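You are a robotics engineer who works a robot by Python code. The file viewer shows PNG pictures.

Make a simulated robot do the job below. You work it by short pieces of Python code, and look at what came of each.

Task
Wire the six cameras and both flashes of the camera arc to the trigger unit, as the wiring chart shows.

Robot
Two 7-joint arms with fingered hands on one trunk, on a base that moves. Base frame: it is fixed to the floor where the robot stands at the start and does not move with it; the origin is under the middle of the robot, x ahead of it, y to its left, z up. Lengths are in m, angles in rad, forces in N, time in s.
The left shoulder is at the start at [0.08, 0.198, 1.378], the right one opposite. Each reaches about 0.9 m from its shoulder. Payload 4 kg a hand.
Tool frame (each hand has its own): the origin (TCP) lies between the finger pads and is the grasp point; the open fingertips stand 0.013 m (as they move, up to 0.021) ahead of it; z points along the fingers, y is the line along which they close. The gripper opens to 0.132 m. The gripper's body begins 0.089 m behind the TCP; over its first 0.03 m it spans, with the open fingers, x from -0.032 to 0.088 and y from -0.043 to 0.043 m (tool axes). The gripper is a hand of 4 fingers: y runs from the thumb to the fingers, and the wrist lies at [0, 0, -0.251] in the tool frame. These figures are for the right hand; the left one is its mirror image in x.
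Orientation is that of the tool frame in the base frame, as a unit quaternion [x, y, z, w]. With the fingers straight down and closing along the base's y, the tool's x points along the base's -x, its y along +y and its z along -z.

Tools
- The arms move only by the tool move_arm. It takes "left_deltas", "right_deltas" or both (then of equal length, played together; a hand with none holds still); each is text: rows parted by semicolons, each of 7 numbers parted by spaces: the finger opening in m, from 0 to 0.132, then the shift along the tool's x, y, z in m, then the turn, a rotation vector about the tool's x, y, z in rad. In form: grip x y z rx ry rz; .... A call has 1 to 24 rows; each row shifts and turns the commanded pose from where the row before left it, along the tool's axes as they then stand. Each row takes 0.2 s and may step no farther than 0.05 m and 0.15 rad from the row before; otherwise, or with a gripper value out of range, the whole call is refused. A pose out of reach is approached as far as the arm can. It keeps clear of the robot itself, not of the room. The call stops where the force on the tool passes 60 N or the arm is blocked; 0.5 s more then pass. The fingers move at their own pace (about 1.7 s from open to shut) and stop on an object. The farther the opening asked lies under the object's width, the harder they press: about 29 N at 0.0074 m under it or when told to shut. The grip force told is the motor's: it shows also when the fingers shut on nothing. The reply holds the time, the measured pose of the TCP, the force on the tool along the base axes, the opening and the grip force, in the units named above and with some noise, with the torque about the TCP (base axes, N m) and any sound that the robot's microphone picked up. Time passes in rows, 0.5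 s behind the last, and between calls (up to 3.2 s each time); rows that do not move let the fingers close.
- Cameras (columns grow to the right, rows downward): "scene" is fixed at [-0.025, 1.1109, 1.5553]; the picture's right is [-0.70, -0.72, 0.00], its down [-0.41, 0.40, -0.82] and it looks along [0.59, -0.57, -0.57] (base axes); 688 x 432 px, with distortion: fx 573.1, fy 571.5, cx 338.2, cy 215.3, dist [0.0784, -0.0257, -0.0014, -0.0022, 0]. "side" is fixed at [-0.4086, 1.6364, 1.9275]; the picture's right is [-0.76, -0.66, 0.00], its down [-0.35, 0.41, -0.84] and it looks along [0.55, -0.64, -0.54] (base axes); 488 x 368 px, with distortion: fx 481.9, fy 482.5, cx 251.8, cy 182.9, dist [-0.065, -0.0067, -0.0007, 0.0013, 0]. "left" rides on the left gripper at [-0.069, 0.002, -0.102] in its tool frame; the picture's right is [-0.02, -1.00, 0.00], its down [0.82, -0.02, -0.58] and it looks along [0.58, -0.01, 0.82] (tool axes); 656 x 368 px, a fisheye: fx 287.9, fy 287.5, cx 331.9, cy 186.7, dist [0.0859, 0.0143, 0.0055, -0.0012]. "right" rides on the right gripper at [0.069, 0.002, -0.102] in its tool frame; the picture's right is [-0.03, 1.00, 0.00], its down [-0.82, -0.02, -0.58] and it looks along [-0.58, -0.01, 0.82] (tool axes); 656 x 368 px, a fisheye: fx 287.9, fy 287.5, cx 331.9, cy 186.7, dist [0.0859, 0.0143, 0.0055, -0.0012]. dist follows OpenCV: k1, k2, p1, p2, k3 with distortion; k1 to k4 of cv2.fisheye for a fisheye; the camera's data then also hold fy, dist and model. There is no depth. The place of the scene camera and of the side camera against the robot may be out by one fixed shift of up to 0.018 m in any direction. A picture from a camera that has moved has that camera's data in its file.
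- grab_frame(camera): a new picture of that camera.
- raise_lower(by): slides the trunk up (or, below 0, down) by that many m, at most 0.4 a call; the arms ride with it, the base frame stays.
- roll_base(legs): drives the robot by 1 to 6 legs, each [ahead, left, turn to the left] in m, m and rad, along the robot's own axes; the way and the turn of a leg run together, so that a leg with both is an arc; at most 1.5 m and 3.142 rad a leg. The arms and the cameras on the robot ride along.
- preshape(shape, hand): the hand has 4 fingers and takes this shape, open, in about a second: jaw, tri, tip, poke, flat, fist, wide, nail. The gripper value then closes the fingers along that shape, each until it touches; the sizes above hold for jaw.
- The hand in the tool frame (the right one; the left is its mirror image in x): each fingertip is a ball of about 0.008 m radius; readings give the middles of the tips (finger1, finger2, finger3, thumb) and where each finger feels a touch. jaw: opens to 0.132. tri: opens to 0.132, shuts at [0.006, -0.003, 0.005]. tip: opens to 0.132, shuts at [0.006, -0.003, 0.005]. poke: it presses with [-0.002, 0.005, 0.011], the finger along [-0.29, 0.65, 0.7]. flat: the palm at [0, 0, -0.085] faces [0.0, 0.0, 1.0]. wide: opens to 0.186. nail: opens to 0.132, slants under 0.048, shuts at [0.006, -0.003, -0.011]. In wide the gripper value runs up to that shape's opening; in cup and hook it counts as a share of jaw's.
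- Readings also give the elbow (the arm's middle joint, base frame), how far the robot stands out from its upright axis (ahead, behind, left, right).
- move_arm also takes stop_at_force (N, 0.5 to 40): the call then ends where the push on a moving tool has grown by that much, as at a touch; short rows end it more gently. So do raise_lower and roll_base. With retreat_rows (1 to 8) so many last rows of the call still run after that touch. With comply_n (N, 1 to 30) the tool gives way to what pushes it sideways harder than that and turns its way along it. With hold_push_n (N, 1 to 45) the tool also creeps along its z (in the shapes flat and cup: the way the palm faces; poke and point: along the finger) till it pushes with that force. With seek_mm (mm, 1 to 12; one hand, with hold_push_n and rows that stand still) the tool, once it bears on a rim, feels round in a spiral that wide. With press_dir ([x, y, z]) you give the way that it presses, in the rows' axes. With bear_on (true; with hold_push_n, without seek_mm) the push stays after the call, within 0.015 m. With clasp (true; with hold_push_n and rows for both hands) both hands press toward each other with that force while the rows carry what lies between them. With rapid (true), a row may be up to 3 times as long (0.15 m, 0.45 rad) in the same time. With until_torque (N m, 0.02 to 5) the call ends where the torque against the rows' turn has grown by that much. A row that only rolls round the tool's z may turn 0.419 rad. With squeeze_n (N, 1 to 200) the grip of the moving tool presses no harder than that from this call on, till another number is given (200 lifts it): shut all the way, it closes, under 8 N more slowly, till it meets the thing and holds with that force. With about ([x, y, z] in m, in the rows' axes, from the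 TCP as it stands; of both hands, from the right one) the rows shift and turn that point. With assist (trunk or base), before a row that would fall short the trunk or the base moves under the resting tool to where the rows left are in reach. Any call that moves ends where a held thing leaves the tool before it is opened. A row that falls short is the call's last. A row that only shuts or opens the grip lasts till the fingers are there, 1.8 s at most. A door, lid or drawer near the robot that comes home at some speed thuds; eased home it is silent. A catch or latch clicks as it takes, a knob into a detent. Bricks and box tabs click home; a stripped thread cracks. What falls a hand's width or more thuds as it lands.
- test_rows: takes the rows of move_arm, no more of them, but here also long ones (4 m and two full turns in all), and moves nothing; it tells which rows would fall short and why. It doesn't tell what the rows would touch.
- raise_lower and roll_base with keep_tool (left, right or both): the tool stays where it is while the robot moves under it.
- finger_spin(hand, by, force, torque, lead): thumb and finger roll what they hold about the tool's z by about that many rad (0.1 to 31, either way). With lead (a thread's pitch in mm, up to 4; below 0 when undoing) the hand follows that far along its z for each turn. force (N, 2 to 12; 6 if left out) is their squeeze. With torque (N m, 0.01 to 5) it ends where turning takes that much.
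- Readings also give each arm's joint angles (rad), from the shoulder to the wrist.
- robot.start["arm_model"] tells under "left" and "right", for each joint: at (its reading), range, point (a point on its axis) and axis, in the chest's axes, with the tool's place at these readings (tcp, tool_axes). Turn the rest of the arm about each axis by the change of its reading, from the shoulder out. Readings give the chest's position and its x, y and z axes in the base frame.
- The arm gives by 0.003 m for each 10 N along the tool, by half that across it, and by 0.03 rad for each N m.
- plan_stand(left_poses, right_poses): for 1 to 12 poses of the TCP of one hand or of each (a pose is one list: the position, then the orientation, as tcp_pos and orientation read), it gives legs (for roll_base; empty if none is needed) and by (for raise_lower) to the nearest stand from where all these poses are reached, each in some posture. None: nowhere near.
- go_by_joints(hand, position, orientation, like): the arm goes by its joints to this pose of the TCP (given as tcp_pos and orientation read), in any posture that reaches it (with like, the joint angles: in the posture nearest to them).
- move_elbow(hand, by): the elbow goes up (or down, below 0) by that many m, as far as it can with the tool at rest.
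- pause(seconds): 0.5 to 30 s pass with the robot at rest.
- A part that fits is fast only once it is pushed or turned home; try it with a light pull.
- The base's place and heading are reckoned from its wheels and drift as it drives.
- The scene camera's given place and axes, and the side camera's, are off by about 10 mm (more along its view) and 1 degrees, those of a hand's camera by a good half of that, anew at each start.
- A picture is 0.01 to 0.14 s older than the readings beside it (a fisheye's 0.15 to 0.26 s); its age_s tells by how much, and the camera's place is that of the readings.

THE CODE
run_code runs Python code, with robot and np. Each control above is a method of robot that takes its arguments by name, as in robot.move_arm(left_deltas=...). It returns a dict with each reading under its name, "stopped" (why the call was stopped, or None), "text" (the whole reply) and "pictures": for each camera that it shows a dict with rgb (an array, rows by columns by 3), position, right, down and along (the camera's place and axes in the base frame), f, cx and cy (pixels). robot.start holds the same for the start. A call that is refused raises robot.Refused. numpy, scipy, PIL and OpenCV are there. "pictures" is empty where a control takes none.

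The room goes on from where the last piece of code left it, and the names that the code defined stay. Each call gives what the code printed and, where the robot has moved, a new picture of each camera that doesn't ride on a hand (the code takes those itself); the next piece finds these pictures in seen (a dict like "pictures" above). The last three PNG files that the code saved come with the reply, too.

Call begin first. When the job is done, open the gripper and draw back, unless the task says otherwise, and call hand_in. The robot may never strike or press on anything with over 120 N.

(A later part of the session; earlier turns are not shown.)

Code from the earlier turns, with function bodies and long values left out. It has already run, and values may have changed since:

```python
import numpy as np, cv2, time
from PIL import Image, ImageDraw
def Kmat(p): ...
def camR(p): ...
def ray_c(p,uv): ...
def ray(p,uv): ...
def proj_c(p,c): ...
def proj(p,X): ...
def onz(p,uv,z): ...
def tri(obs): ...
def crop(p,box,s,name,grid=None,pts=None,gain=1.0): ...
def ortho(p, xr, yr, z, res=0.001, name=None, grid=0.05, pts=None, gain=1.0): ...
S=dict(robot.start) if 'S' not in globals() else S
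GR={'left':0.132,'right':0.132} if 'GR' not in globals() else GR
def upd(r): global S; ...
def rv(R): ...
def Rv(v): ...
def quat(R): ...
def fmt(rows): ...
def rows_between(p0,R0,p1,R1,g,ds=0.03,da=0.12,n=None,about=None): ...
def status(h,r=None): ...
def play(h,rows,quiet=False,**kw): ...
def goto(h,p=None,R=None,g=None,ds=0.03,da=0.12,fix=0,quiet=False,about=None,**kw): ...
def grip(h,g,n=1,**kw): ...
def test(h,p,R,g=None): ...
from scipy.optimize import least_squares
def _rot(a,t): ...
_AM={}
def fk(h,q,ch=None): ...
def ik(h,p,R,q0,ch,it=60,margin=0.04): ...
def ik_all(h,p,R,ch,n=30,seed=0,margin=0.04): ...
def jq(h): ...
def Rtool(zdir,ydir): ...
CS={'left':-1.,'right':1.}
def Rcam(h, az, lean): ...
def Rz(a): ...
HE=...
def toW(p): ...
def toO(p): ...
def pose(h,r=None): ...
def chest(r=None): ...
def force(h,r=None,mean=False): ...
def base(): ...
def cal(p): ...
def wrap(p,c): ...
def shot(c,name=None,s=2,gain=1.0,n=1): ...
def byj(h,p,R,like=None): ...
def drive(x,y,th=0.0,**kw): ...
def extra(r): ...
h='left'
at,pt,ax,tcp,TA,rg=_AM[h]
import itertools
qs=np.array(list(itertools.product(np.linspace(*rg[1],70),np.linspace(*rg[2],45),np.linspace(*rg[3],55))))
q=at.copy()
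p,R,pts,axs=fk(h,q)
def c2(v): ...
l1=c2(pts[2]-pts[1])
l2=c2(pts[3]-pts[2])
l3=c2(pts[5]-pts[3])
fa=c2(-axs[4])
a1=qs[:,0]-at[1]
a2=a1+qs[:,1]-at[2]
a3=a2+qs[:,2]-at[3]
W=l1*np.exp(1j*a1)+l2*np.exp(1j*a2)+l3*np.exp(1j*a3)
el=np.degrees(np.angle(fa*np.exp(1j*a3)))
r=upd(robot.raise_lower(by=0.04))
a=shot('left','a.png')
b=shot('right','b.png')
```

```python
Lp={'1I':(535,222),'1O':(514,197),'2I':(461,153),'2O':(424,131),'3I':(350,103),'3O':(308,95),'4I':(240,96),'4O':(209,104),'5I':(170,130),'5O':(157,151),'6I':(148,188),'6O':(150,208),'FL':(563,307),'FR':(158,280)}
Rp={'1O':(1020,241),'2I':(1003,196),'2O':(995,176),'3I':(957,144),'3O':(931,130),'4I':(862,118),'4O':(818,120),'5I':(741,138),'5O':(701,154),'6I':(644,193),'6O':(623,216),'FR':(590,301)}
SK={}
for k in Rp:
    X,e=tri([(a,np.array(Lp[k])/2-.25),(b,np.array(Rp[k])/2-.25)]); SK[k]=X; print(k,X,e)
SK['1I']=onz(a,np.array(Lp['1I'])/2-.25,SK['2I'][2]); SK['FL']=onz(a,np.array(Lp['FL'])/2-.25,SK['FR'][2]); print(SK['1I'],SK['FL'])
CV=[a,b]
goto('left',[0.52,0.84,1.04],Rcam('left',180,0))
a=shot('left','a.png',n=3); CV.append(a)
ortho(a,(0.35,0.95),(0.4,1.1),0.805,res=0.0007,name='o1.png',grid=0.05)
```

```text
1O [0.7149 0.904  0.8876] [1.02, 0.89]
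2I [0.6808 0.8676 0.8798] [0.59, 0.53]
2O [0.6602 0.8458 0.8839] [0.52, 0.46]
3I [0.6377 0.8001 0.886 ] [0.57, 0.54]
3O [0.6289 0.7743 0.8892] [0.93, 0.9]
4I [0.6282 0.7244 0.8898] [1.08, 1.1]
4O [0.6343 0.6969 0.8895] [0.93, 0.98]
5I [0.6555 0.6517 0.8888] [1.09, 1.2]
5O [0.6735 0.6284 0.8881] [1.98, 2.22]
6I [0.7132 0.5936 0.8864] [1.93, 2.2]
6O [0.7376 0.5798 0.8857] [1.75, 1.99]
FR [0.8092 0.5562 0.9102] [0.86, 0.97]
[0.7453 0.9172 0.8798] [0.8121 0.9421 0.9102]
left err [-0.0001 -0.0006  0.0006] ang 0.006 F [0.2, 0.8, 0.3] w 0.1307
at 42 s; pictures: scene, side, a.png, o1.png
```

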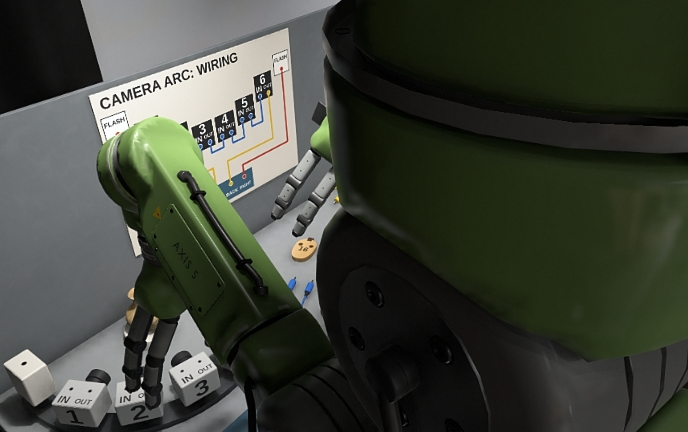

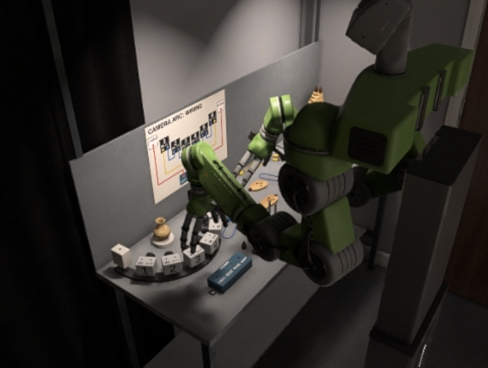

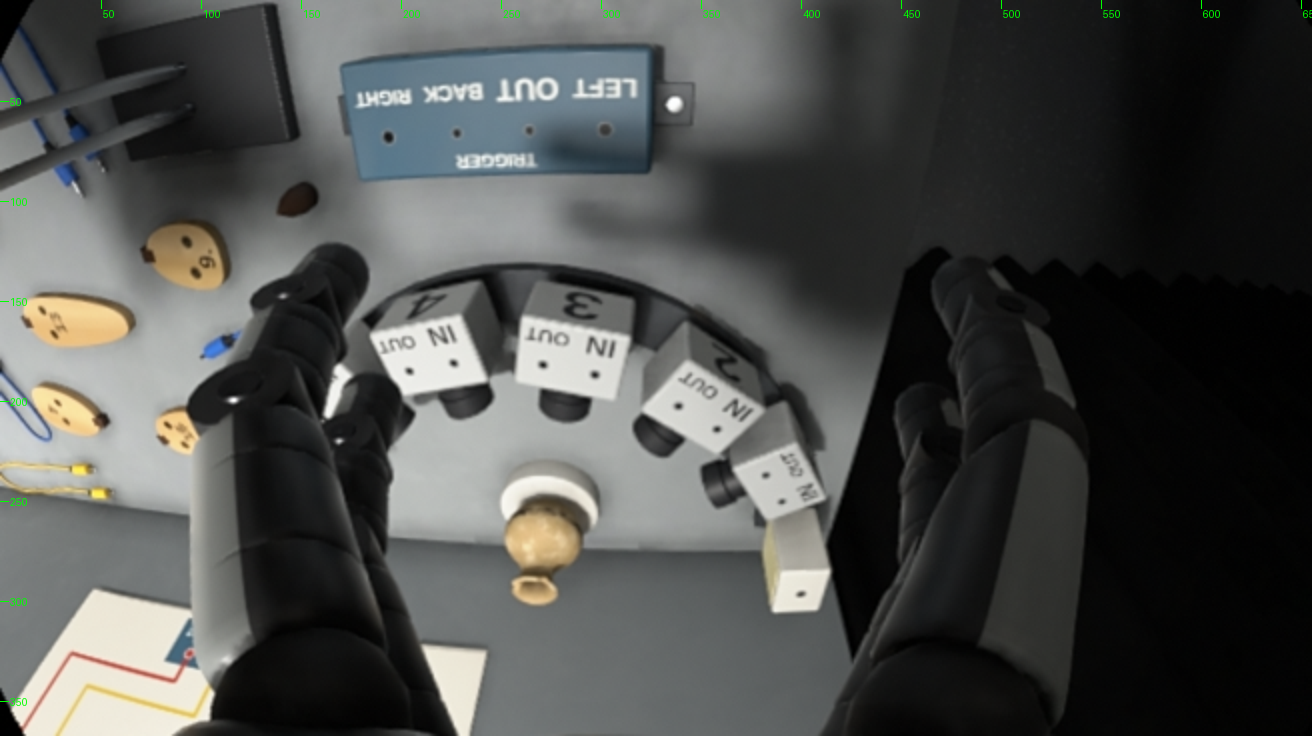

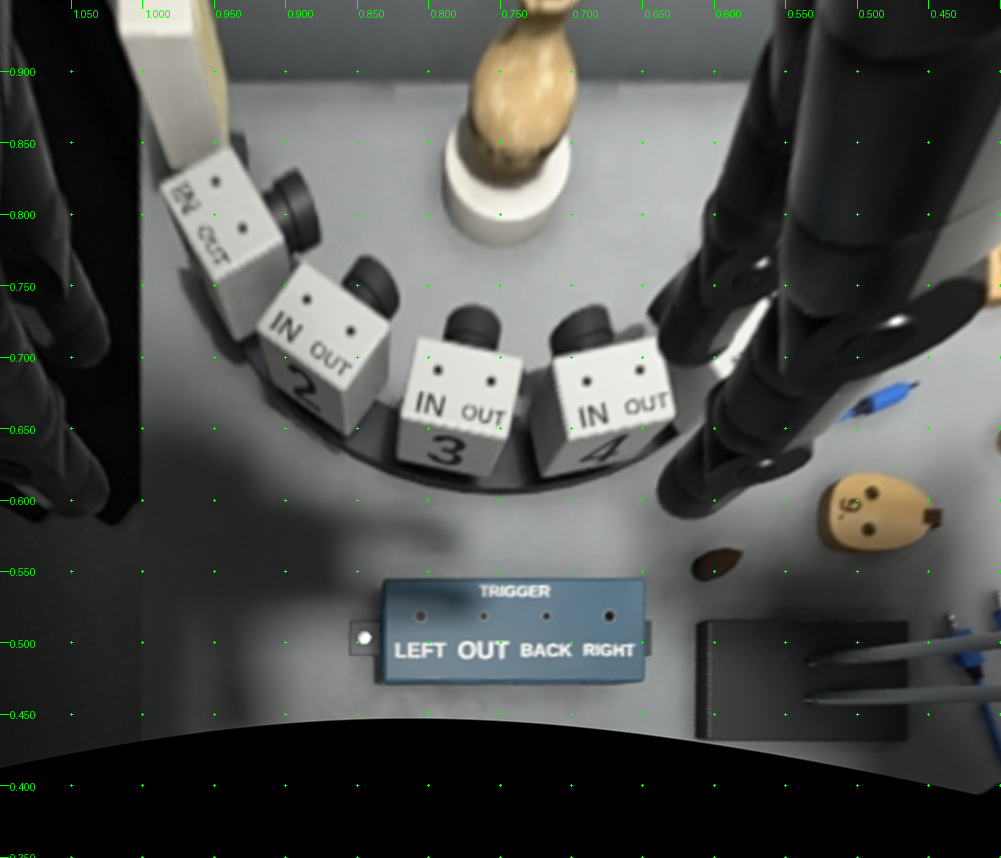

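```python
lib5 = r'''
if 'ZT' not in globals(): ZT=0.803
def hand_sph(h,g):
    s=CS[h]; o=g/2+0.008; f=min(g/0.132,1.)
    L=[]
    for x in (-0.018,0.018):
        for sy in (-1,1):
            k=[np.array([x,sy*o,0.005]),np.array([x,sy*(0.025+f*0.047),-0.012-0.004*f]),np.array([x,sy*(0.043+f*0.025),-0.038-0.008*f]),np.array([x,sy*0.035,-0.09])]
            L+=[[*k[0],0.0082],[*(k[0]+k[1])/2,0.0085],[*k[1],0.0105],[*(k[1]+k[2])/2,0.011],[*k[2],0.014],[*(2*k[2]+k[3])/3,0.013],[*(k[2]+2*k[3])/3,0.013]]
    for x in (-0.012,0.012):
        for y in (-0.024,0,0.024):
            for z in (-0.105,-0.125): L.append([x,y,z,0.025])
    L+=[[s*0.074,0,-0.108,0.021],[s*0.074,0.01,-0.108,0.018],[s*0.074,-0.01,-0.108,0.018],[s*0.05,0,-0.125,0.018],[s*0.07,0,-0.14,0.02]]
    L+=[[0,0,z,0.04] for z in (-0.15,-0.18,-0.21)]+[[0,0,-0.251,0.05]]
    return np.array(L)
def world_sph(h,p,R,g,pts=None):
    L=hand_sph(h,g); C=L[:,:3]@R.T+p; r=L[:,3]
    if pts is not None:
        e,w=pts[3],pts[5]
        A=[e+(w-e)*s for s in np.linspace(0,0.85,7)]+[pts[2],(pts[2]+e)/2]
        C=np.r_[C,A]; r=np.r_[r,[0.075,0.06,0.055,0.055,0.055,0.055,0.055,0.08,0.06]]
    return C,r
def sd_box(C,c,hs,a=0):
    d=np.abs((C-c)@Rz(a))-hs
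    return np.linalg.norm(np.maximum(d,0),axis=1)+np.minimum(d.max(1),0)
def sd_cyl(C,c,r,z1):
    d=np.stack([np.hypot(C[:,0]-c[0],C[:,1]-c[1])-r,C[:,2]-z1],1)
    return np.linalg.norm(np.maximum(d,0),axis=1)+np.minimum(d.max(1),0)
if 'OB' not in globals(): OB={}
def obst(C,skip=()):
    out={}
    for k,o in OB.items():
        if k in skip: continue
        out[k]=sd_box(C,*o[1:]) if o[0]=='box' else sd_cyl(C,*o[1:])
    return out
def clearance(h,p,R,g,pts=None,skip=(),other=None):
    C,r=world_sph(h,p,R,g,pts); d={k:(v-r).min() for k,v in obst(C,skip).items()}
    if other is not None:
        C2,r2=other; d['other']=(np.linalg.norm(C[:,None]-C2[None],axis=2)-r[:,None]-r2[None]).min()
    k=min(d,key=d.get); return d[k],k
OT={'left':'right','right':'left'}
def cur_sph(h):
    p,R=pose(h); return world_sph(h,p,R,S[h+'_gripper_width'],fk(h,jq(h),chest())[2])
def check(h,p1,R1,g=None,start=None,skip=(),about=None,other='cur',ch=None):
    g=GR[h] if g is None else g; ch=ch or chest()
    if start is None: p0,R0=pose(h); q=jq(h)
    else: p0,R0,q=start
    p1=np.array(p1,float); w=rv(R0.T@R1); n=max(2,int(np.linalg.norm(p1-p0)/0.015),int(np.linalg.norm(w)/0.08))
    a=np.zeros(3) if about is None else np.array(about); q0=p0+R0@a; q1=p1+R1@a
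    oth=cur_sph(OT[h]) if isinstance(other,str) else other
    best=(9,''); emax=0
    for i in range(1,n+1):
        s=i/n; R=R0@Rv(w*s); p=q0+(q1-q0)*s-R@a
        q,e=ik(h,p,R,q,ch,margin=0.0); emax=max(emax,e)
        c=clearance(h,p,R,g,fk(h,q,ch)[2],skip,oth)
        if c[0]<best[0]: best=c
    return best[0],best[1],emax,q
class Unsafe(Exception): pass
def go(h,p=None,R=None,g=None,mc=0.012,skip=(),**kw):
    p0,R0=pose(h); p=p0 if p is None else np.array(p,float); R=R0 if R is None else R
    c,k,e,q=check(h,p,R,g,skip=skip,about=kw.get('about'))
    if c<mc or e>0.003: raise Unsafe('%s clearance %.4f to %s, ik err %.4f q %s'%(h,c,k,e,q))
    r=goto(h,p,R,g,**kw)
    if np.linalg.norm(pose(h)[0]-p)>0.008 and not kw.get('stop_at_force'): raise Unsafe('fell short')
    return r
def build_ob():
    OB['table']=('box',np.array([0.64,0.25,ZT-0.02]),np.array([0.25,0.75,0.02]),0)
    OB['panel']=('box',np.array([0.90,0.25,1.0]),np.array([0.012,0.75,0.30]),0)
    OB['wall']=('box',np.array([0.5,-0.75,1.0]),np.array([1,0.1,1]),0)
    OB['rod1']=('cyl',(0.485,0.533),0.006,1.005); OB['rod2']=('cyl',(0.461,0.533),0.006,1.005)
    OB['stand']=('box',np.array([0.474,0.535,ZT]),np.array([0.042,0.068,0.012]),0)
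    OB['horse']=('cyl',(0.85,-0.42),0.08,1.05)
    OB['cone1']=('cyl',(0.55,0.603),0.01,ZT+0.035); OB['cone2']=('cyl',(0.815,-0.08),0.01,ZT+0.035)
    OB['vase']=('cyl',(0.815,0.748),0.033,ZT+0.105)
    cen=np.array([0.815,0.748])
    for n in '123456':
        i,o=SK[n+'I'],SK[n+'O']; m=(i+o)/2; t=(o-i)[:2]; t/=np.linalg.norm(t); out=np.array([t[1],-t[0]])
        c=m[:2]+out*0.011
        OB['cam'+n]=('box',np.array([*c,m[2]-0.04]),np.array([0.028,0.026,0.04]),np.arctan2(t[1],t[0]))
    for n in ('FL','FR'): OB[n]=('box',SK[n]-[0,0,0.06],np.array([0.024,0.019,0.06]),0)
    m=(SK['TL']+SK['TR'])/2
    OB['trig']=('box',m+[-0.009,0,-0.02],np.array([0.032,0.082,0.02]),0)
'''
open('lib5.py','w').write(lib5); exec(lib5)
for k,uv in {'TL':(605,129),'TO':(529,130),'TB':(457,133),'TR':(388,137)}.items():
    SK[k]=onz(a,np.array(uv)/2-.25,0.835); print(k,SK[k])
SK['1I'][2]=0.886
build_ob()
def simulate(h,views,g=0.13):
    p0,R0=pose(h); q=jq(h)
    for p,az,l in views:
        R=Rcam(h,az,l); c,k,e,q=check(h,p,R,g,start=(p0,R0,q)); p0,R0=np.array(p),R
        print(p,az,l,'clear %.3f %s err %.4f'%(c,k,e),q.round(2))
VL=[([0.60,0.80,0.98],180,0),([0.62,0.86,0.97],130,10),([0.62,0.88,0.98],90,15),([0.60,0.85,1.0],150,-15),([0.55,0.78,0.96],200,25),([0.63,0.80,0.99],250,5),([0.62,0.82,1.0],300,0),([0.58,0.80,0.98],350,-20),([0.55,0.82,1.0],270,0),([0.53,0.95,1.10],180,20)]
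simulate('left',VL)
print(fk('right',jq('right'),chest())[2])
```

```text
TL [0.5129 0.8088 0.835 ]
TO [0.513  0.7685 0.835 ]
TB [0.5133 0.7287 0.835 ]
TR [0.5132 0.6883 0.835 ]
[0.6, 0.8, 0.98] 180 0 clear 0.077 cam4 err 0.0000 [-0.28  0.13  0.92  0.75  0.82 -2.27 -0.48]
[0.62, 0.86, 0.97] 130 10 clear 0.072 cam1 err 0.0000 [-0.09  0.08  0.77  1.02  0.88 -2.16 -1.58]
[0.62, 0.88, 0.98] 90 15 clear 0.071 cam1 err 0.0000 [ 0.02  0.21  0.69  0.95  1.14 -2.34 -2.23]
[0.6, 0.85, 1.0] 150 -15 clear 0.077 cam1 err 0.0000 [-0.22  0.38  0.87  0.44  0.92 -2.53 -0.9 ]
[0.55, 0.78, 0.96] 200 25 clear 0.040 other err 0.0000 [-0.53 -0.38  1.04  1.17  0.26 -1.85 -0.15]
[0.63, 0.8, 0.99] 250 5 clear 0.033 other err 0.0000 [-0.31  0.24  0.98  0.51  0.65 -2.13  0.67]
[0.62, 0.82, 1.0] 300 0 clear 0.059 other err 0.0001 [-0.23  0.16  1.17  0.39  0.73 -2.12  1.47]
[0.58, 0.8, 0.98] 350 -20 clear 0.079 cam4 err 0.0000 [-0.31 -0.49  1.44  0.79  0.46 -1.68  2.21]
[0.55, 0.82, 1.0] 270 0 clear 0.058 other err 0.0002 [-0.27 -0.23  1.4   0.62  0.81 -2.25  1.06]
[0.53, 0.95, 1.1] 180 20 clear 0.062 other err 0.0000 [ 0.05 -0.58  1.36  1.44  0.92 -2.39 -0.72]
[[0.1321 0.5346 1.5149]
 [0.1321 0.5347 1.4148]
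 [0.0496 0.5235 1.269 ]
 [0.1893 0.5426 1.171 ]
 [0.2835 0.5555 1.2134]
 [0.4306 0.5755 1.3583]
 [0.4598 0.5792 1.2948]]
at 42 s; pictures: none, as the robot has not moved
```

```python
go('right',[0.52,0.42,1.13],Rcam('right',180,25))
for p,az,l in VL:
    go('left',p,Rcam('left',az,l)); upd(robot.pause(seconds=0.5)); CV.append(shot('left',n=3)); print(jq('left'))
go('left',[0.50,1.06,1.13],Rcam('left',180,25))
def sheet(ps,name,cols=3,s=0.8,gain=1.0):
    W,H=int(656*s),int(368*s); im=Image.new('RGB',(W*cols,H*((len(ps)+cols-1)//cols)))
    for i,p in enumerate(ps): im.paste(crop(p,(0,0,656,368),s,None,gain=gain),(W*(i%cols),H*(i//cols)))
    im.save(name)
sheet(CV[3:12],'a.png')
VR=[([0.58,0.66,1.08],180,10),([0.60,0.72,0.98],180,0),([0.64,0.66,0.98],230,10),([0.66,0.64,0.99],270,15),([0.62,0.70,1.02],200,-15),([0.55,0.72,0.97],160,20),([0.63,0.70,0.99],110,5),([0.62,0.70,1.0],60,0),([0.58,0.72,1.0],10,-20),([0.56,0.70,1.03],90,0),([0.55,0.62,1.10],180,20)]
simulate('right',VR)
```

```text
right err [-0.0003  0.0008 -0.0018] ang 0.004 F [-0.2, 0.0, -0.5] w 0.1308
left err [0.0006 0.0019 0.0008] ang 0.003 F [-1.1, -0.7, -0.3] w 0.1307
[-0.279  0.115  0.946  0.742  0.813 -2.258 -0.49 ]
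left err [-0.0012  0.0006  0.0001] ang 0.004 F [-0.1, -0.4, 1.0] w 0.1307
[-0.091  0.058  0.805  0.997  0.873 -2.149 -1.585]
left err [ 0.0005 -0.0009 -0.0003] ang 0.005 F [0.4, -0.1, -0.4] w 0.1307
[ 0.014  0.192  0.731  0.913  1.122 -2.323 -2.244]
left err [ 0.0005  0.0005 -0.0001] ang 0.006 F [-0.3, 0.3, -0.2] w 0.1307
[-0.22   0.368  0.92   0.393  0.895 -2.496 -0.929]
left err [-0.0009  0.0003  0.0011] ang 0.004 F [0.5, 0.7, -0.5] w 0.1307
[-0.538 -0.417  1.112  1.105  0.243 -1.829 -0.147]
left err [ 0.001  -0.0005  0.001 ] ang 0.009 F [0.2, 0.6, -0.6] w 0.1307
[-0.309  0.234  1.035  0.436  0.627 -2.1    0.656]
left err [ 0.0002  0.0018 -0.001 ] ang 0.011 F [0.5, 0.2, 1.0] w 0.1307
[-0.229  0.136  1.236  0.323  0.712 -2.084  1.443]
left err [0.0005 0.0008 0.0001] ang 0.004 F [-0.3, 0.5, -0.6] w 0.1307
[-0.316 -0.517  1.527  0.717  0.454 -1.655  2.196]
left err [ 0.0011 -0.0001  0.0006] ang 0.006 F [1.1, -0.9, 0.5] w 0.1307
[-0.267 -0.244  1.482  0.553  0.796 -2.232  1.052]
left err [-0.0018 -0.0001 -0.0007] ang 0.003 F [0.1, 0.3, 0.2] w 0.1307
[ 0.047 -0.641  1.482  1.368  0.904 -2.361 -0.74 ]
left err [-0.0007  0.0011 -0.0008] ang 0.002 F [0.8, 0.0, -0.2] w 0.1307
[0.58, 0.66, 1.08] 180 10 clear 0.089 rod1 err 0.0000 [-0.28 -0.13  1.25  1.01  2.06  2.56  0.81]
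[0.6, 0.72, 0.98] 180 0 clear 0.079 cam5 err 0.0000 [-0.36  0.23  0.79  0.83  2.28  2.33  1.08]
[0.64, 0.66, 0.98] 230 10 clear 0.075 cam5 err 0.0000 [-0.17  0.14  0.86  0.84  2.53  2.11  0.18]
[0.66, 0.64, 0.99] 270 15 clear 0.078 cam5 err 0.0000 [-0.06  0.33  0.83  0.6   2.66  2.14 -0.62]
[0.62, 0.7, 1.02] 200 -15 clear 0.089 cam6 err 0.0000 [-0.31  0.65  0.65  0.39  2.11  2.55  0.52]
[0.55, 0.72, 0.97] 160 20 clear 0.071 cam3 err 0.0000 [-0.55 -0.12  0.71  1.38  2.1   2.17  1.64]
[0.63, 0.7, 0.99] 110 5 clear 0.069 cam3 err 0.0000 [-0.35  0.41  0.51  0.97  2.13  2.42  2.2 ]
[0.62, 0.7, 1.0] 60 0 clear 0.095 cam4 err 0.0002 [-0.31  0.42  0.43  1.1   2.11  2.56  2.95]
[0.58, 0.72, 1.0] 10 -20 clear 0.097 cam5 err 0.1681 [-0.2   0.53 -0.39  2.2   1.85  2.86  3.  ]
[0.56, 0.7, 1.03] 90 0 clear 0.101 cam4 err 0.1462 [-0.35  0.69 -0.45  1.89  1.84  2.86  2.21]
[0.55, 0.62, 1.1] 180 20 clear 0.071 rod1 err 0.0450 [-0.24  0.48 -0.45  2.46  1.74  2.86  0.45]
at 74 s; pictures: scene, side, a.png
```

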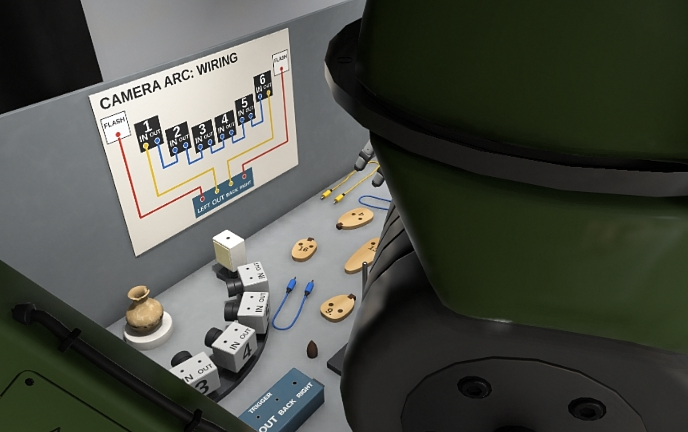

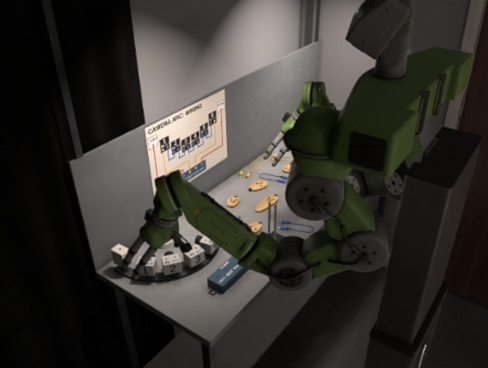

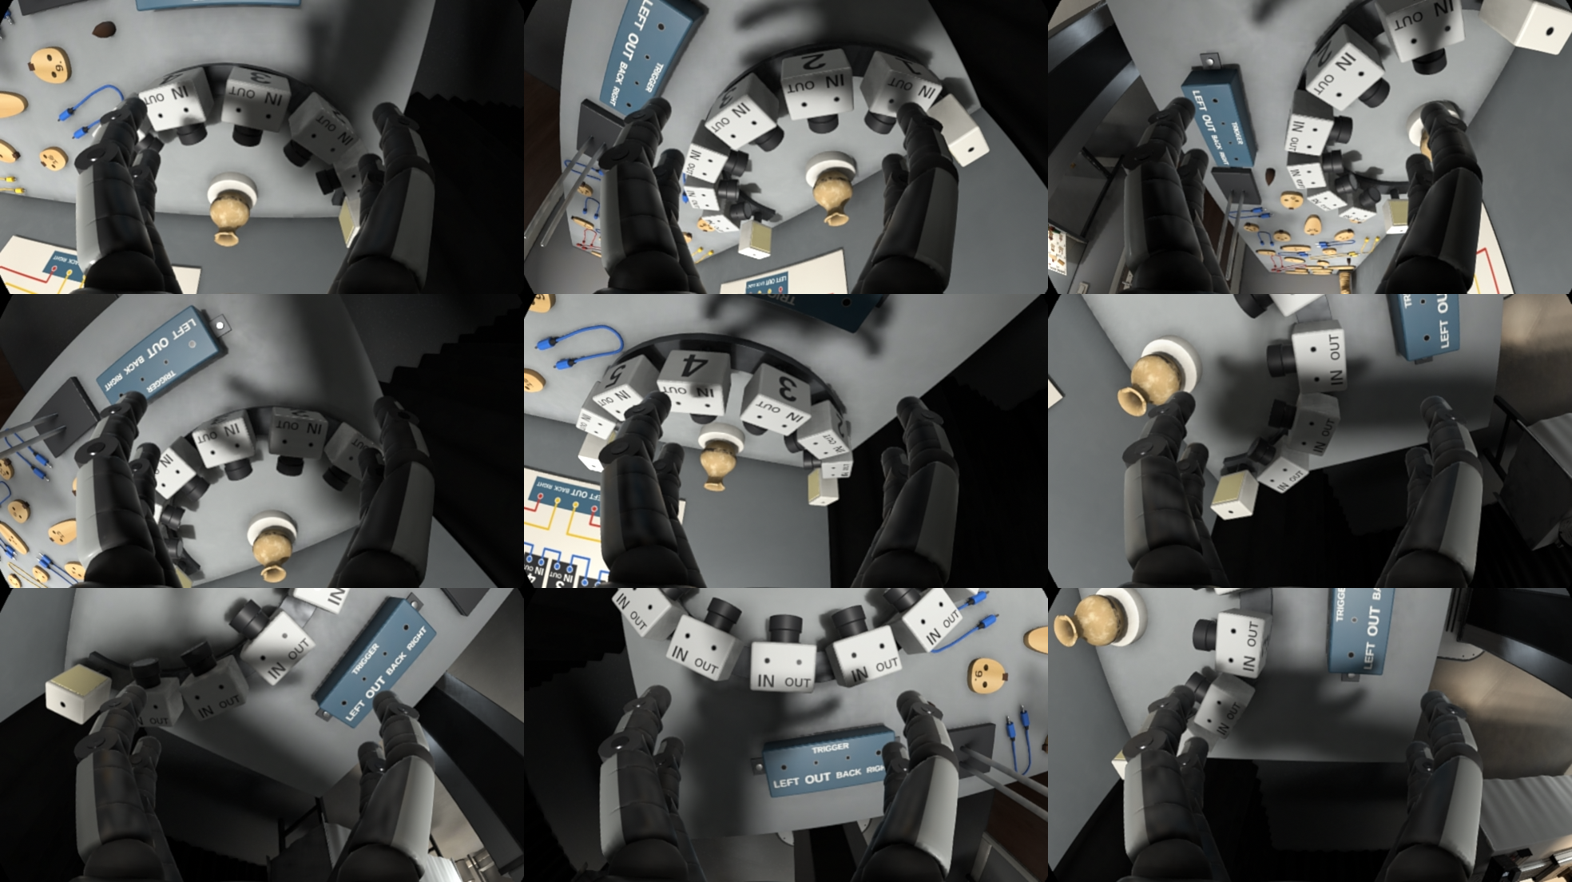

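```python
VR=[([0.58,0.66,1.08],180,10),([0.60,0.72,0.98],180,0),([0.64,0.66,0.98],230,10),([0.66,0.64,0.99],270,15),([0.62,0.70,1.0],330,-15),([0.62,0.70,1.02],200,-15),([0.55,0.72,0.97],160,20),([0.63,0.70,0.99],110,5),([0.60,0.70,1.0],80,-5),([0.56,0.72,1.03],150,-15),([0.55,0.62,1.10],180,20)]
n0=len(CV)
for p,az,l in VR:
    go('right',p,Rcam('right',az,l),quiet=True); upd(robot.pause(seconds=0.5)); CV.append(shot('right',n=3)); print(jq('right'))
sheet(CV[n0:],'a.png')
```

```text
[-0.284 -0.133  1.213  1.042  2.058  2.55   0.817]
[-0.36   0.23   0.771  0.826  2.295  2.313  1.094]
[-0.18   0.141  0.838  0.862  2.529  2.103  0.187]
[-0.063  0.323  0.796  0.635  2.667  2.138 -0.614]
[-0.408  0.009  1.094  0.709  2.258  2.03  -1.34 ]
[-0.316  0.661  0.485  0.59   2.03   2.648  0.443]
[-0.548  0.017  0.41   1.583  2.07   2.222  1.595]
[-0.347  0.51   0.257  1.141  2.094  2.463  2.169]
[-0.29   0.382  0.278  1.361  2.149  2.609  2.578]
[-0.288  0.206  0.929  0.7    2.229  2.676  1.342]
[-0.237 -0.496  1.312  1.349  2.22   2.293  0.942]
at 106 s; pictures: scene, side, a.png
```

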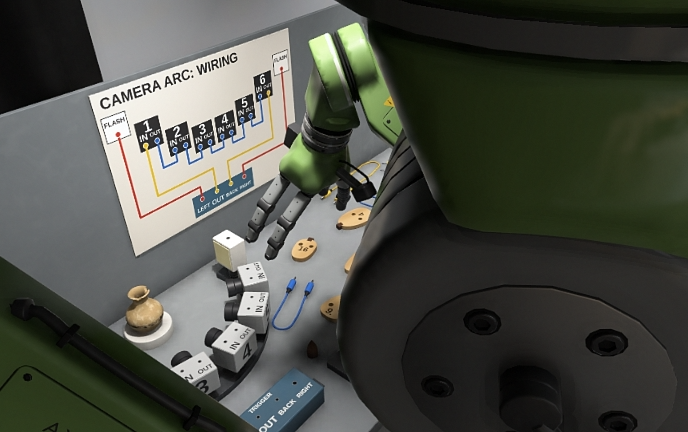

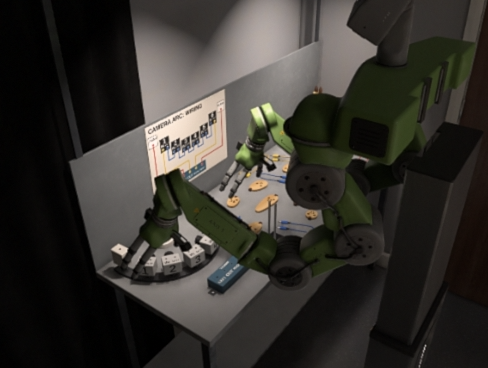

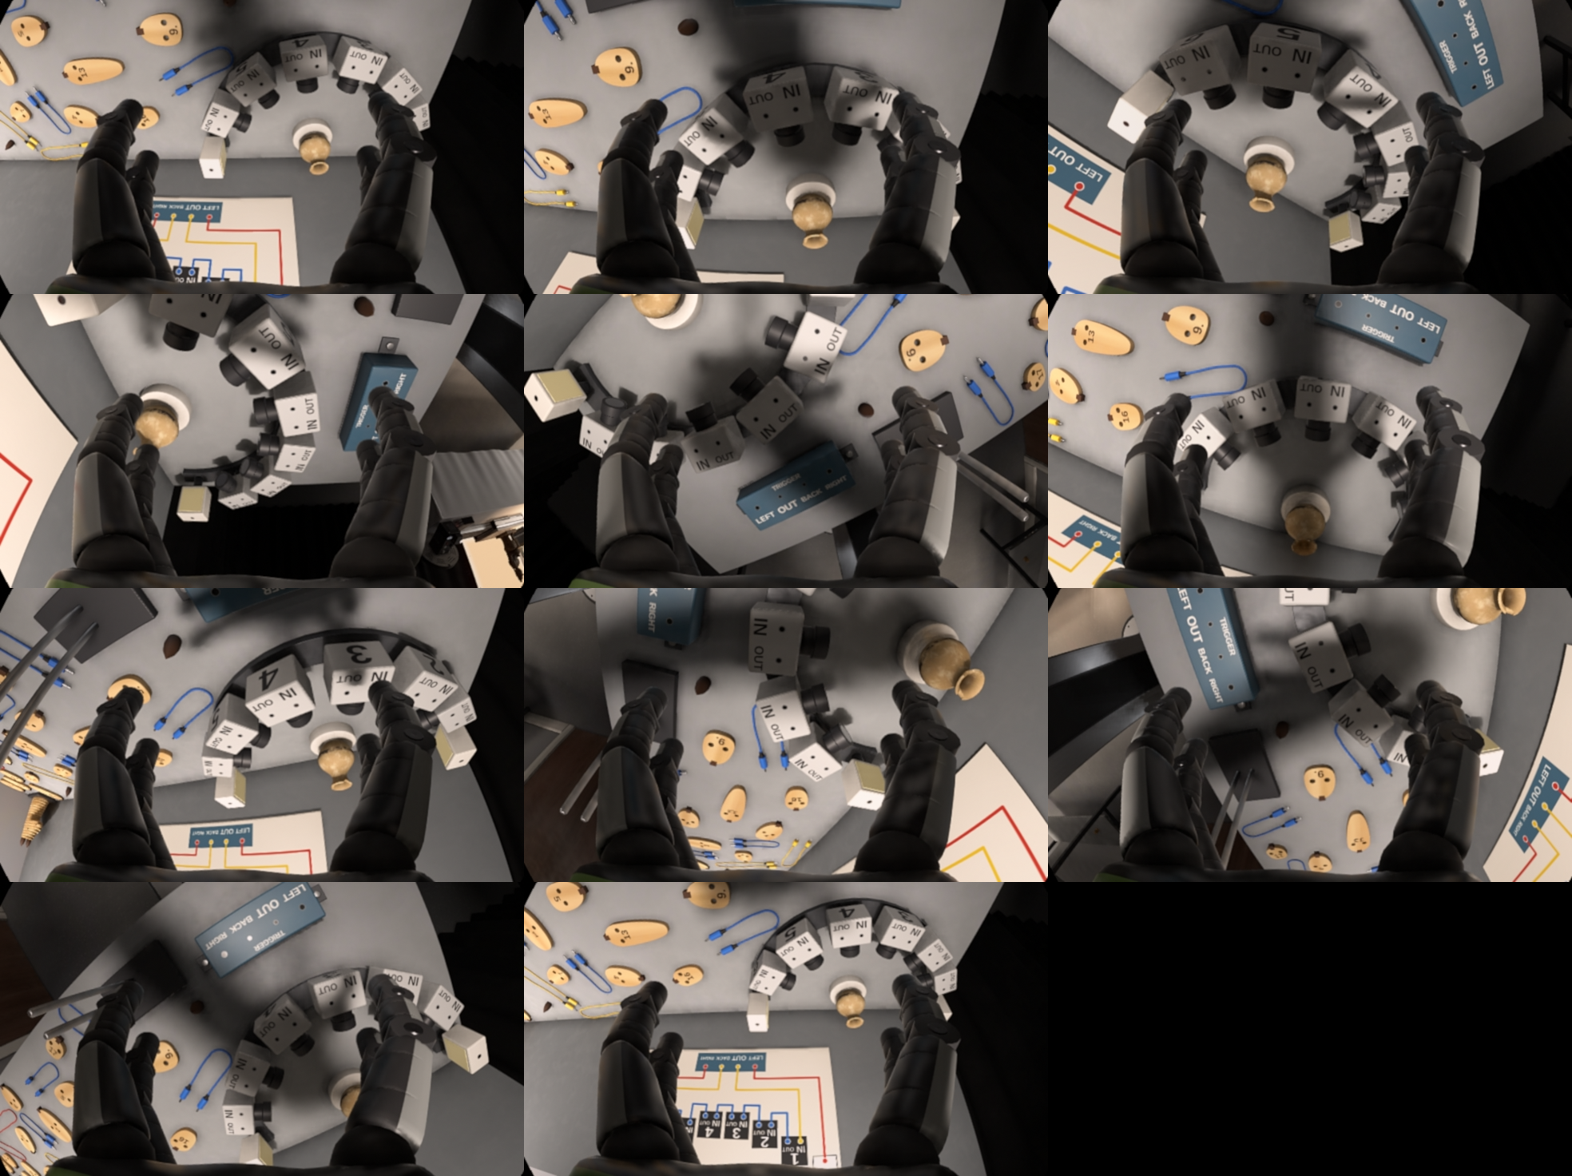

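```python
lib6 = r'''
def patch(p,X,half=0.016,res=0.0003,col=False):
    n=int(half/res); g=np.arange(-n,n+1)*res
    XX,YY=np.meshgrid(-g,-g,indexing='ij')
    P=np.stack([X[0]+XX.ravel(),X[1]+YY.ravel(),np.full(XX.size,X[2])],1)
    m=proj(p,P).reshape(len(g),len(g),2).astype(np.float32)
    src=p['rgb'].astype(np.float32) if col else p['rgb'].astype(np.float32).mean(2)
    return cv2.remap(src,m[...,0],m[...,1],cv2.INTER_CUBIC,borderMode=cv2.BORDER_CONSTANT),n
def find_hole(p,X,rad,search=0.008,res=0.0003):
    c=(np.array(X)-p['position'])@camR(p)
    if c[2]<0.3*np.linalg.norm(c): return None
    uv=proj(p,X)
    if not(6<uv[0]<650 and 6<uv[1]<362): return None
    ro=rad+0.003
    im,n=patch(p,X,search+ro+0.001,res)
    k=int(ro/res); g=np.arange(-k,k+1)*res; rr=np.hypot(*np.meshgrid(g,g))
    px=np.linalg.norm(c)/288
    T=(1/(1+np.exp(-(rr-rad)/(0.45*px)))).astype(np.float32)
    M=cv2.matchTemplate(im,T,cv2.TM_CCOEFF_NORMED)
    i,j=np.unravel_index(np.argmax(M),M.shape)
    if i in(0,M.shape[0]-1) or j in(0,M.shape[1]-1): return None
    di=0.5*(M[i-1,j]-M[i+1,j])/(M[i-1,j]-2*M[i,j]+M[i+1,j]); dj=0.5*(M[i,j-1]-M[i,j+1])/(M[i,j-1]-2*M[i,j]+M[i,j+1])
    w=im[i:i+2*k+1,j:j+2*k+1]
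    con=w[rr>rad+0.0015].mean()-w[rr<rad*0.6].mean()
    Y=np.array([X[0]-(i+di+k-n)*res,X[1]-(j+dj+k-n)*res,X[2]])
    return proj(p,Y),float(M[i,j]),float(con),Y
RAD=lambda k: 0.0031 if k in('FL','FR','TL','TR') else 0.0022
'''
open('lib6.py','w').write(lib6); exec(lib6)
keys=list(SK)
def detect(search,thr=0.8):
    O=[]
    for vi,p in enumerate(CV):
        p=cal(p)
        for k in keys:
            f=find_hole(p,SK[k],RAD(k),search)
            if f and f[1]>thr and f[2]>10: O.append((vi,k,f[0],f[1]))
    return O
def ba(O,fs=1.0,verbose=True):
    x0=np.r_[HE['left'],HE['right'],np.concatenate([SK[k] for k in keys])]
    byv={}
    for vi,k,uv,s in O: byv.setdefault(vi,[]).append((keys.index(k),uv))
    def res(x):
        HE['left']=x[:6].copy(); HE['right']=x[6:12].copy(); X=x[12:].reshape(-1,3); out=[]
        for vi,l in byv.items():
            out.append((proj(cal(CV[vi]),X[[i for i,_ in l]])-np.array([u for _,u in l])).ravel())
        return np.concatenate(out)
    s=least_squares(res,x0,loss='cauchy',f_scale=fs,x_scale=0.01); e=res(s.x).reshape(-1,2)
    for i,k in enumerate(keys): SK[k]=s.x[12+3*i:15+3*i].copy()
    n=np.linalg.norm(e,axis=1); print(len(O),'median',np.median(n),'p90',np.percentile(n,90),'>2px',(n>2).sum()); 
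    if verbose:
        i=0
        for vi,l in byv.items(): print(vi,CV[vi]['cam'],len(l),np.median(e[i:i+len(l)],0).round(2),np.median(n[i:i+len(l)]).round(2)); i+=len(l)
    return e
O=detect(0.011); e=ba(O,2.0,False); O=detect(0.005); e=ba(O,0.7,False); O=detect(0.003); e=ba(O,0.5)
print(HE)
for k in keys: print(k,SK[k],sum(o[1]==k for o in O))
```

```text
172 median 0.5204581839928613 p90 0.9645260339396264 >2px 3
261 median 0.612384888903076 p90 1.2674428112483016 >2px 10
260 median 0.5754637619764847 p90 1.279019279725512 >2px 11
0 left 14 [ 0.33 -0.9 ] 1.01
1 right 13 [ 0.58 -0.02] 0.58
2 left 11 [0.06 0.11] 0.5
3 left 6 [-0.04 -0.05] 0.17
4 left 16 [-0.13 -0.08] 0.24
5 left 17 [-0.5   0.31] 0.66
6 left 9 [1.11 1.64] 2.1
7 left 13 [0.57 0.15] 0.71
8 left 8 [0.54 0.29] 0.63
9 left 10 [ 0.06 -0.77] 0.85
10 left 12 [-0.23 -0.2 ] 0.39
11 left 4 [-0.39 -0.35] 0.53
12 left 13 [-0.01  0.16] 0.19
13 right 11 [0.46 0.34] 0.58
14 right 5 [-0.15  0.15] 0.3
15 right 15 [-0.44 -0.39] 0.64
16 right 12 [ 0.28 -1.21] 1.3
17 right 11 [0.4  0.14] 0.59
18 right 9 [-0.39  0.66] 0.85
19 right 13 [-0.04 -0.37] 0.53
20 right 7 [-0.08  0.3 ] 0.3
21 right 7 [-1.33 -0.95] 1.58
22 right 11 [0.08 0.13] 0.34
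23 right 13 [-0.15  0.03] 0.28
{'left': array([ 0.0035, -0.0014, -0.0048, -0.0042, -0.0001,  0.0025]), 'right': array([ 0.0053,  0.0022, -0.0037,  0.0025,  0.0088,  0.0009])}
1O [0.7009 0.9101 0.8952] 17
2I [0.6639 0.8768 0.8954] 18
2O [0.6474 0.8541 0.8954] 17
3I [0.6271 0.8089 0.8954] 19
3O [0.6214 0.7815 0.8953] 18
4I [0.6212 0.7318 0.8951] 19
4O [0.627  0.7044 0.8951] 20
5I [0.6469 0.6597 0.8955] 16
5O [0.6634 0.6367 0.8951] 17
6I [0.7    0.6039 0.8953] 15
6O [0.7244 0.5897 0.8951] 12
FR [0.798  0.5671 0.9175] 10
1I [0.7249 0.9236 0.8955] 12
FL [0.799  0.9468 0.9175] 13
TL [0.5085 0.8141 0.8536] 11
TO [0.5085 0.7761 0.8538] 11
TB [0.5076 0.7378 0.8532] 9
TR [0.5077 0.6985 0.8515] 6
at 106 s; pictures: none, as the robot has not moved
```

```python
lib7 = r'''
def nudge(p,d):
    q=dict(p); R=Rv(d[3:6])@camR(p); q['position']=p['position']+d[:3]; q['right'],q['down'],q['along']=R.T
    return q
'''
open('lib7.py','w').write(lib7); exec(lib7)
from scipy.sparse import lil_matrix
def ba2(O,sp=0.0007,sr=0.003,spx=0.2):
    nv=len(CV); nk=len(keys)
    x0=np.r_[HE['left'],HE['right'],np.concatenate([SK[k] for k in keys]),np.zeros(6*nv)]
    byv={}
    for vi,k,uv,s in O: byv.setdefault(vi,[]).append((keys.index(k),uv))
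    def res(x):
        HE['left']=x[:6].copy(); HE['right']=x[6:12].copy(); X=x[12:12+3*nk].reshape(-1,3); D=x[12+3*nk:].reshape(-1,6); out=[]
        for vi,l in byv.items():
            out.append((proj(nudge(cal(CV[vi]),D[vi]),X[[i for i,_ in l]])-np.array([u for _,u in l])).ravel()/spx)
        out.append((D/np.array([sp]*3+[sr]*3)).ravel())
        return np.concatenate(out)
    s=least_squares(res,x0,loss='soft_l1',f_scale=1.5,x_scale=0.01,max_nfev=40); e=res(s.x)[:-6*nv].reshape(-1,2)*spx
    for i,k in enumerate(keys): SK[k]=s.x[12+3*i:15+3*i].copy()
    n=np.linalg.norm(e,axis=1); print(len(O),'median',np.median(n),'p90',np.percentile(n,90),'>1px',(n>1).sum())
    return s.x[12+3*nk:].reshape(-1,6)
D=ba2(O); print((D*1000).round(1)); print(HE)
for k in keys: print(k,SK[k])
cs=np.array([SK[n+e] for n in '123456' for e in 'IO'])
s=least_squares(lambda x: np.hypot(cs[:,0]-x[0],cs[:,1]-x[1])-x[2],[0.8,0.75,0.18]); print(s.x,s.fun, np.linalg.norm(np.diff(cs,axis=0),axis=1))
CVc=[nudge(cal(p),d) for p,d in zip(CV,D)]
ims=[ortho(CVc[i],(0.62,0.76),(0.44,0.65),0.822,res=0.0004,grid=0.02) for i in (14,19,20,21,17,13)]
im=Image.new('RGB',(ims[0].width*3,ims[0].height*2))
for i,q in enumerate(ims): im.paste(q,(q.width*(i%3),q.height*(i//3)))
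im.save('a.png')
```

```text
260 median 0.06217138334099766 p90 0.147608088984277 >1px 0
[[-1.   1.6 -0.2 -0.2  1.7  0.9]
 [ 0.8  1.7 -0.7 -0.9 -1.2  1.1]
 [ 1.1  0.1 -1.   0.1  2.1  0.3]
 [-0.7 -0.2  0.7  0.8 -0.  -1.4]
 [-0.7  0.2  0.2 -0.2  0.6 -0. ]
 [-0.9 -0.2  0.1 -0.8  0.2 -1.3]
 [ 0.6 -0.3 -1.  -0.4 -1.9  1. ]
 [-0.   0.2  0.6 -0.9  0.2  2.2]
 [-0.2 -0.   0.   2.1  0.7  0.4]
 [ 0.2 -0.4  0.3  0.9 -0.3  1.3]
 [ 0.3  0.1  0.1  2.5 -0.5  0.3]
 [ 0.2  0.1 -0.5 -0.4 -0.4 -1.2]
 [ 0.4  0.1  0.   1.9 -0.1 -1.2]
 [-0.1  0.3  0.3  0.8 -1.5  0.4]
 [-0.2  0.2  0.5 -0.1 -0.5 -1.2]
 [ 0.4 -0.3  0.2 -1.1  0.5  0.6]
 [-0.  -1.3  0.1 -1.4  0.7  1.3]
 [-0.4 -0.4  0.2  0.3 -0.1  0.6]
 [ 0.5 -0.2 -0.5  0.7  0.3  0.2]
 [ 0.6 -0.2 -0.9  0.4 -1.2 -0.2]
 [ 0.  -0.6 -0.2 -0.4  0.3 -0.2]
 [-0.8  0.5 -0.2  2.3  1.4 -1.7]
 [-0.2  0.3  1.   0.5  1.7 -0.4]
 [-0.2 -0.3  0.3  0.3 -1.6 -0.1]]
{'left': array([ 0.0045, -0.0008, -0.0058, -0.0048, -0.0021, -0.0007]), 'right': array([ 0.0058,  0.0028, -0.0055,  0.002 ,  0.0075,  0.0002])}
1O [0.7005 0.9105 0.8966]
2I [0.6636 0.8772 0.8966]
2O [0.6471 0.8546 0.8967]
3I [0.6268 0.8092 0.8967]
3O [0.621  0.7818 0.8967]
4I [0.621  0.7322 0.8967]
4O [0.6268 0.7048 0.8967]
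5I [0.6469 0.6595 0.8968]
5O [0.6634 0.6368 0.8968]
6I [0.7    0.6038 0.8969]
6O [0.7244 0.5896 0.8967]
FR [0.7981 0.5669 0.9189]
1I [0.7248 0.9245 0.8965]
FL [0.7986 0.9472 0.9188]
TL [0.5079 0.8142 0.8549]
TO [0.5078 0.7761 0.8547]
TB [0.5078 0.738  0.8548]
TR [0.5077 0.7    0.8547]
[0.8051 0.757  0.1858] [ 0. -0. -0. -0.  0. -0. -0.  0.  0.  0. -0. -0.] [0.0281 0.0497 0.0281 0.0497 0.028  0.0496 0.028  0.0495 0.0281 0.0494 0.0281]
at 106 s; pictures: a.png
```

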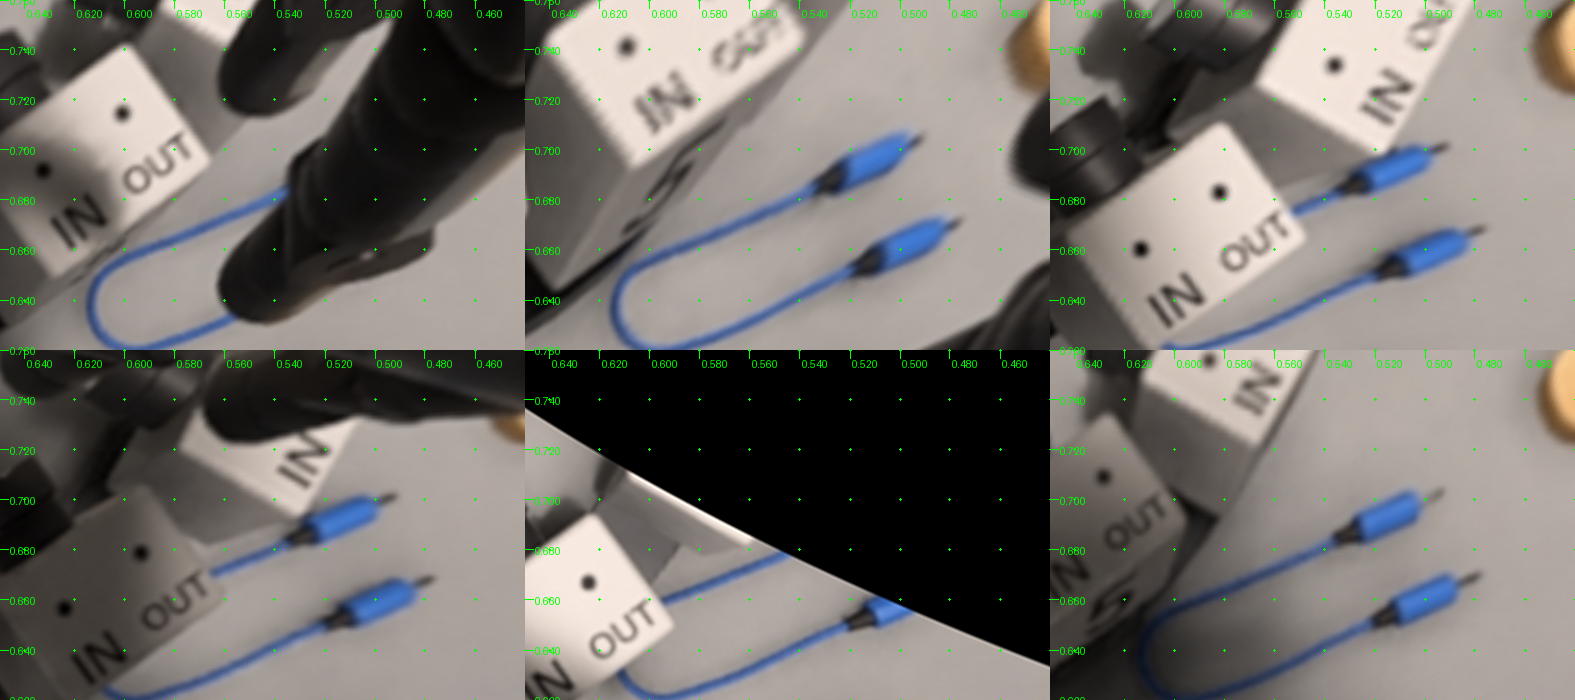

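```python
crop(CVc[21],(0,0,656,368),2,'a.png',grid=50,gain=1.6)
crop(CVc[20],(0,0,656,368),2,'b.png',grid=50,gain=1.6)
crop(CVc[19],(0,0,656,368),2,'c.png',grid=50,gain=1.6)
import pickle
pickle.dump({'SK':SK,'HE':HE},open('cal.pkl','wb'))
```

```text
at 106 s; pictures: a.png, b.png, c.png
```

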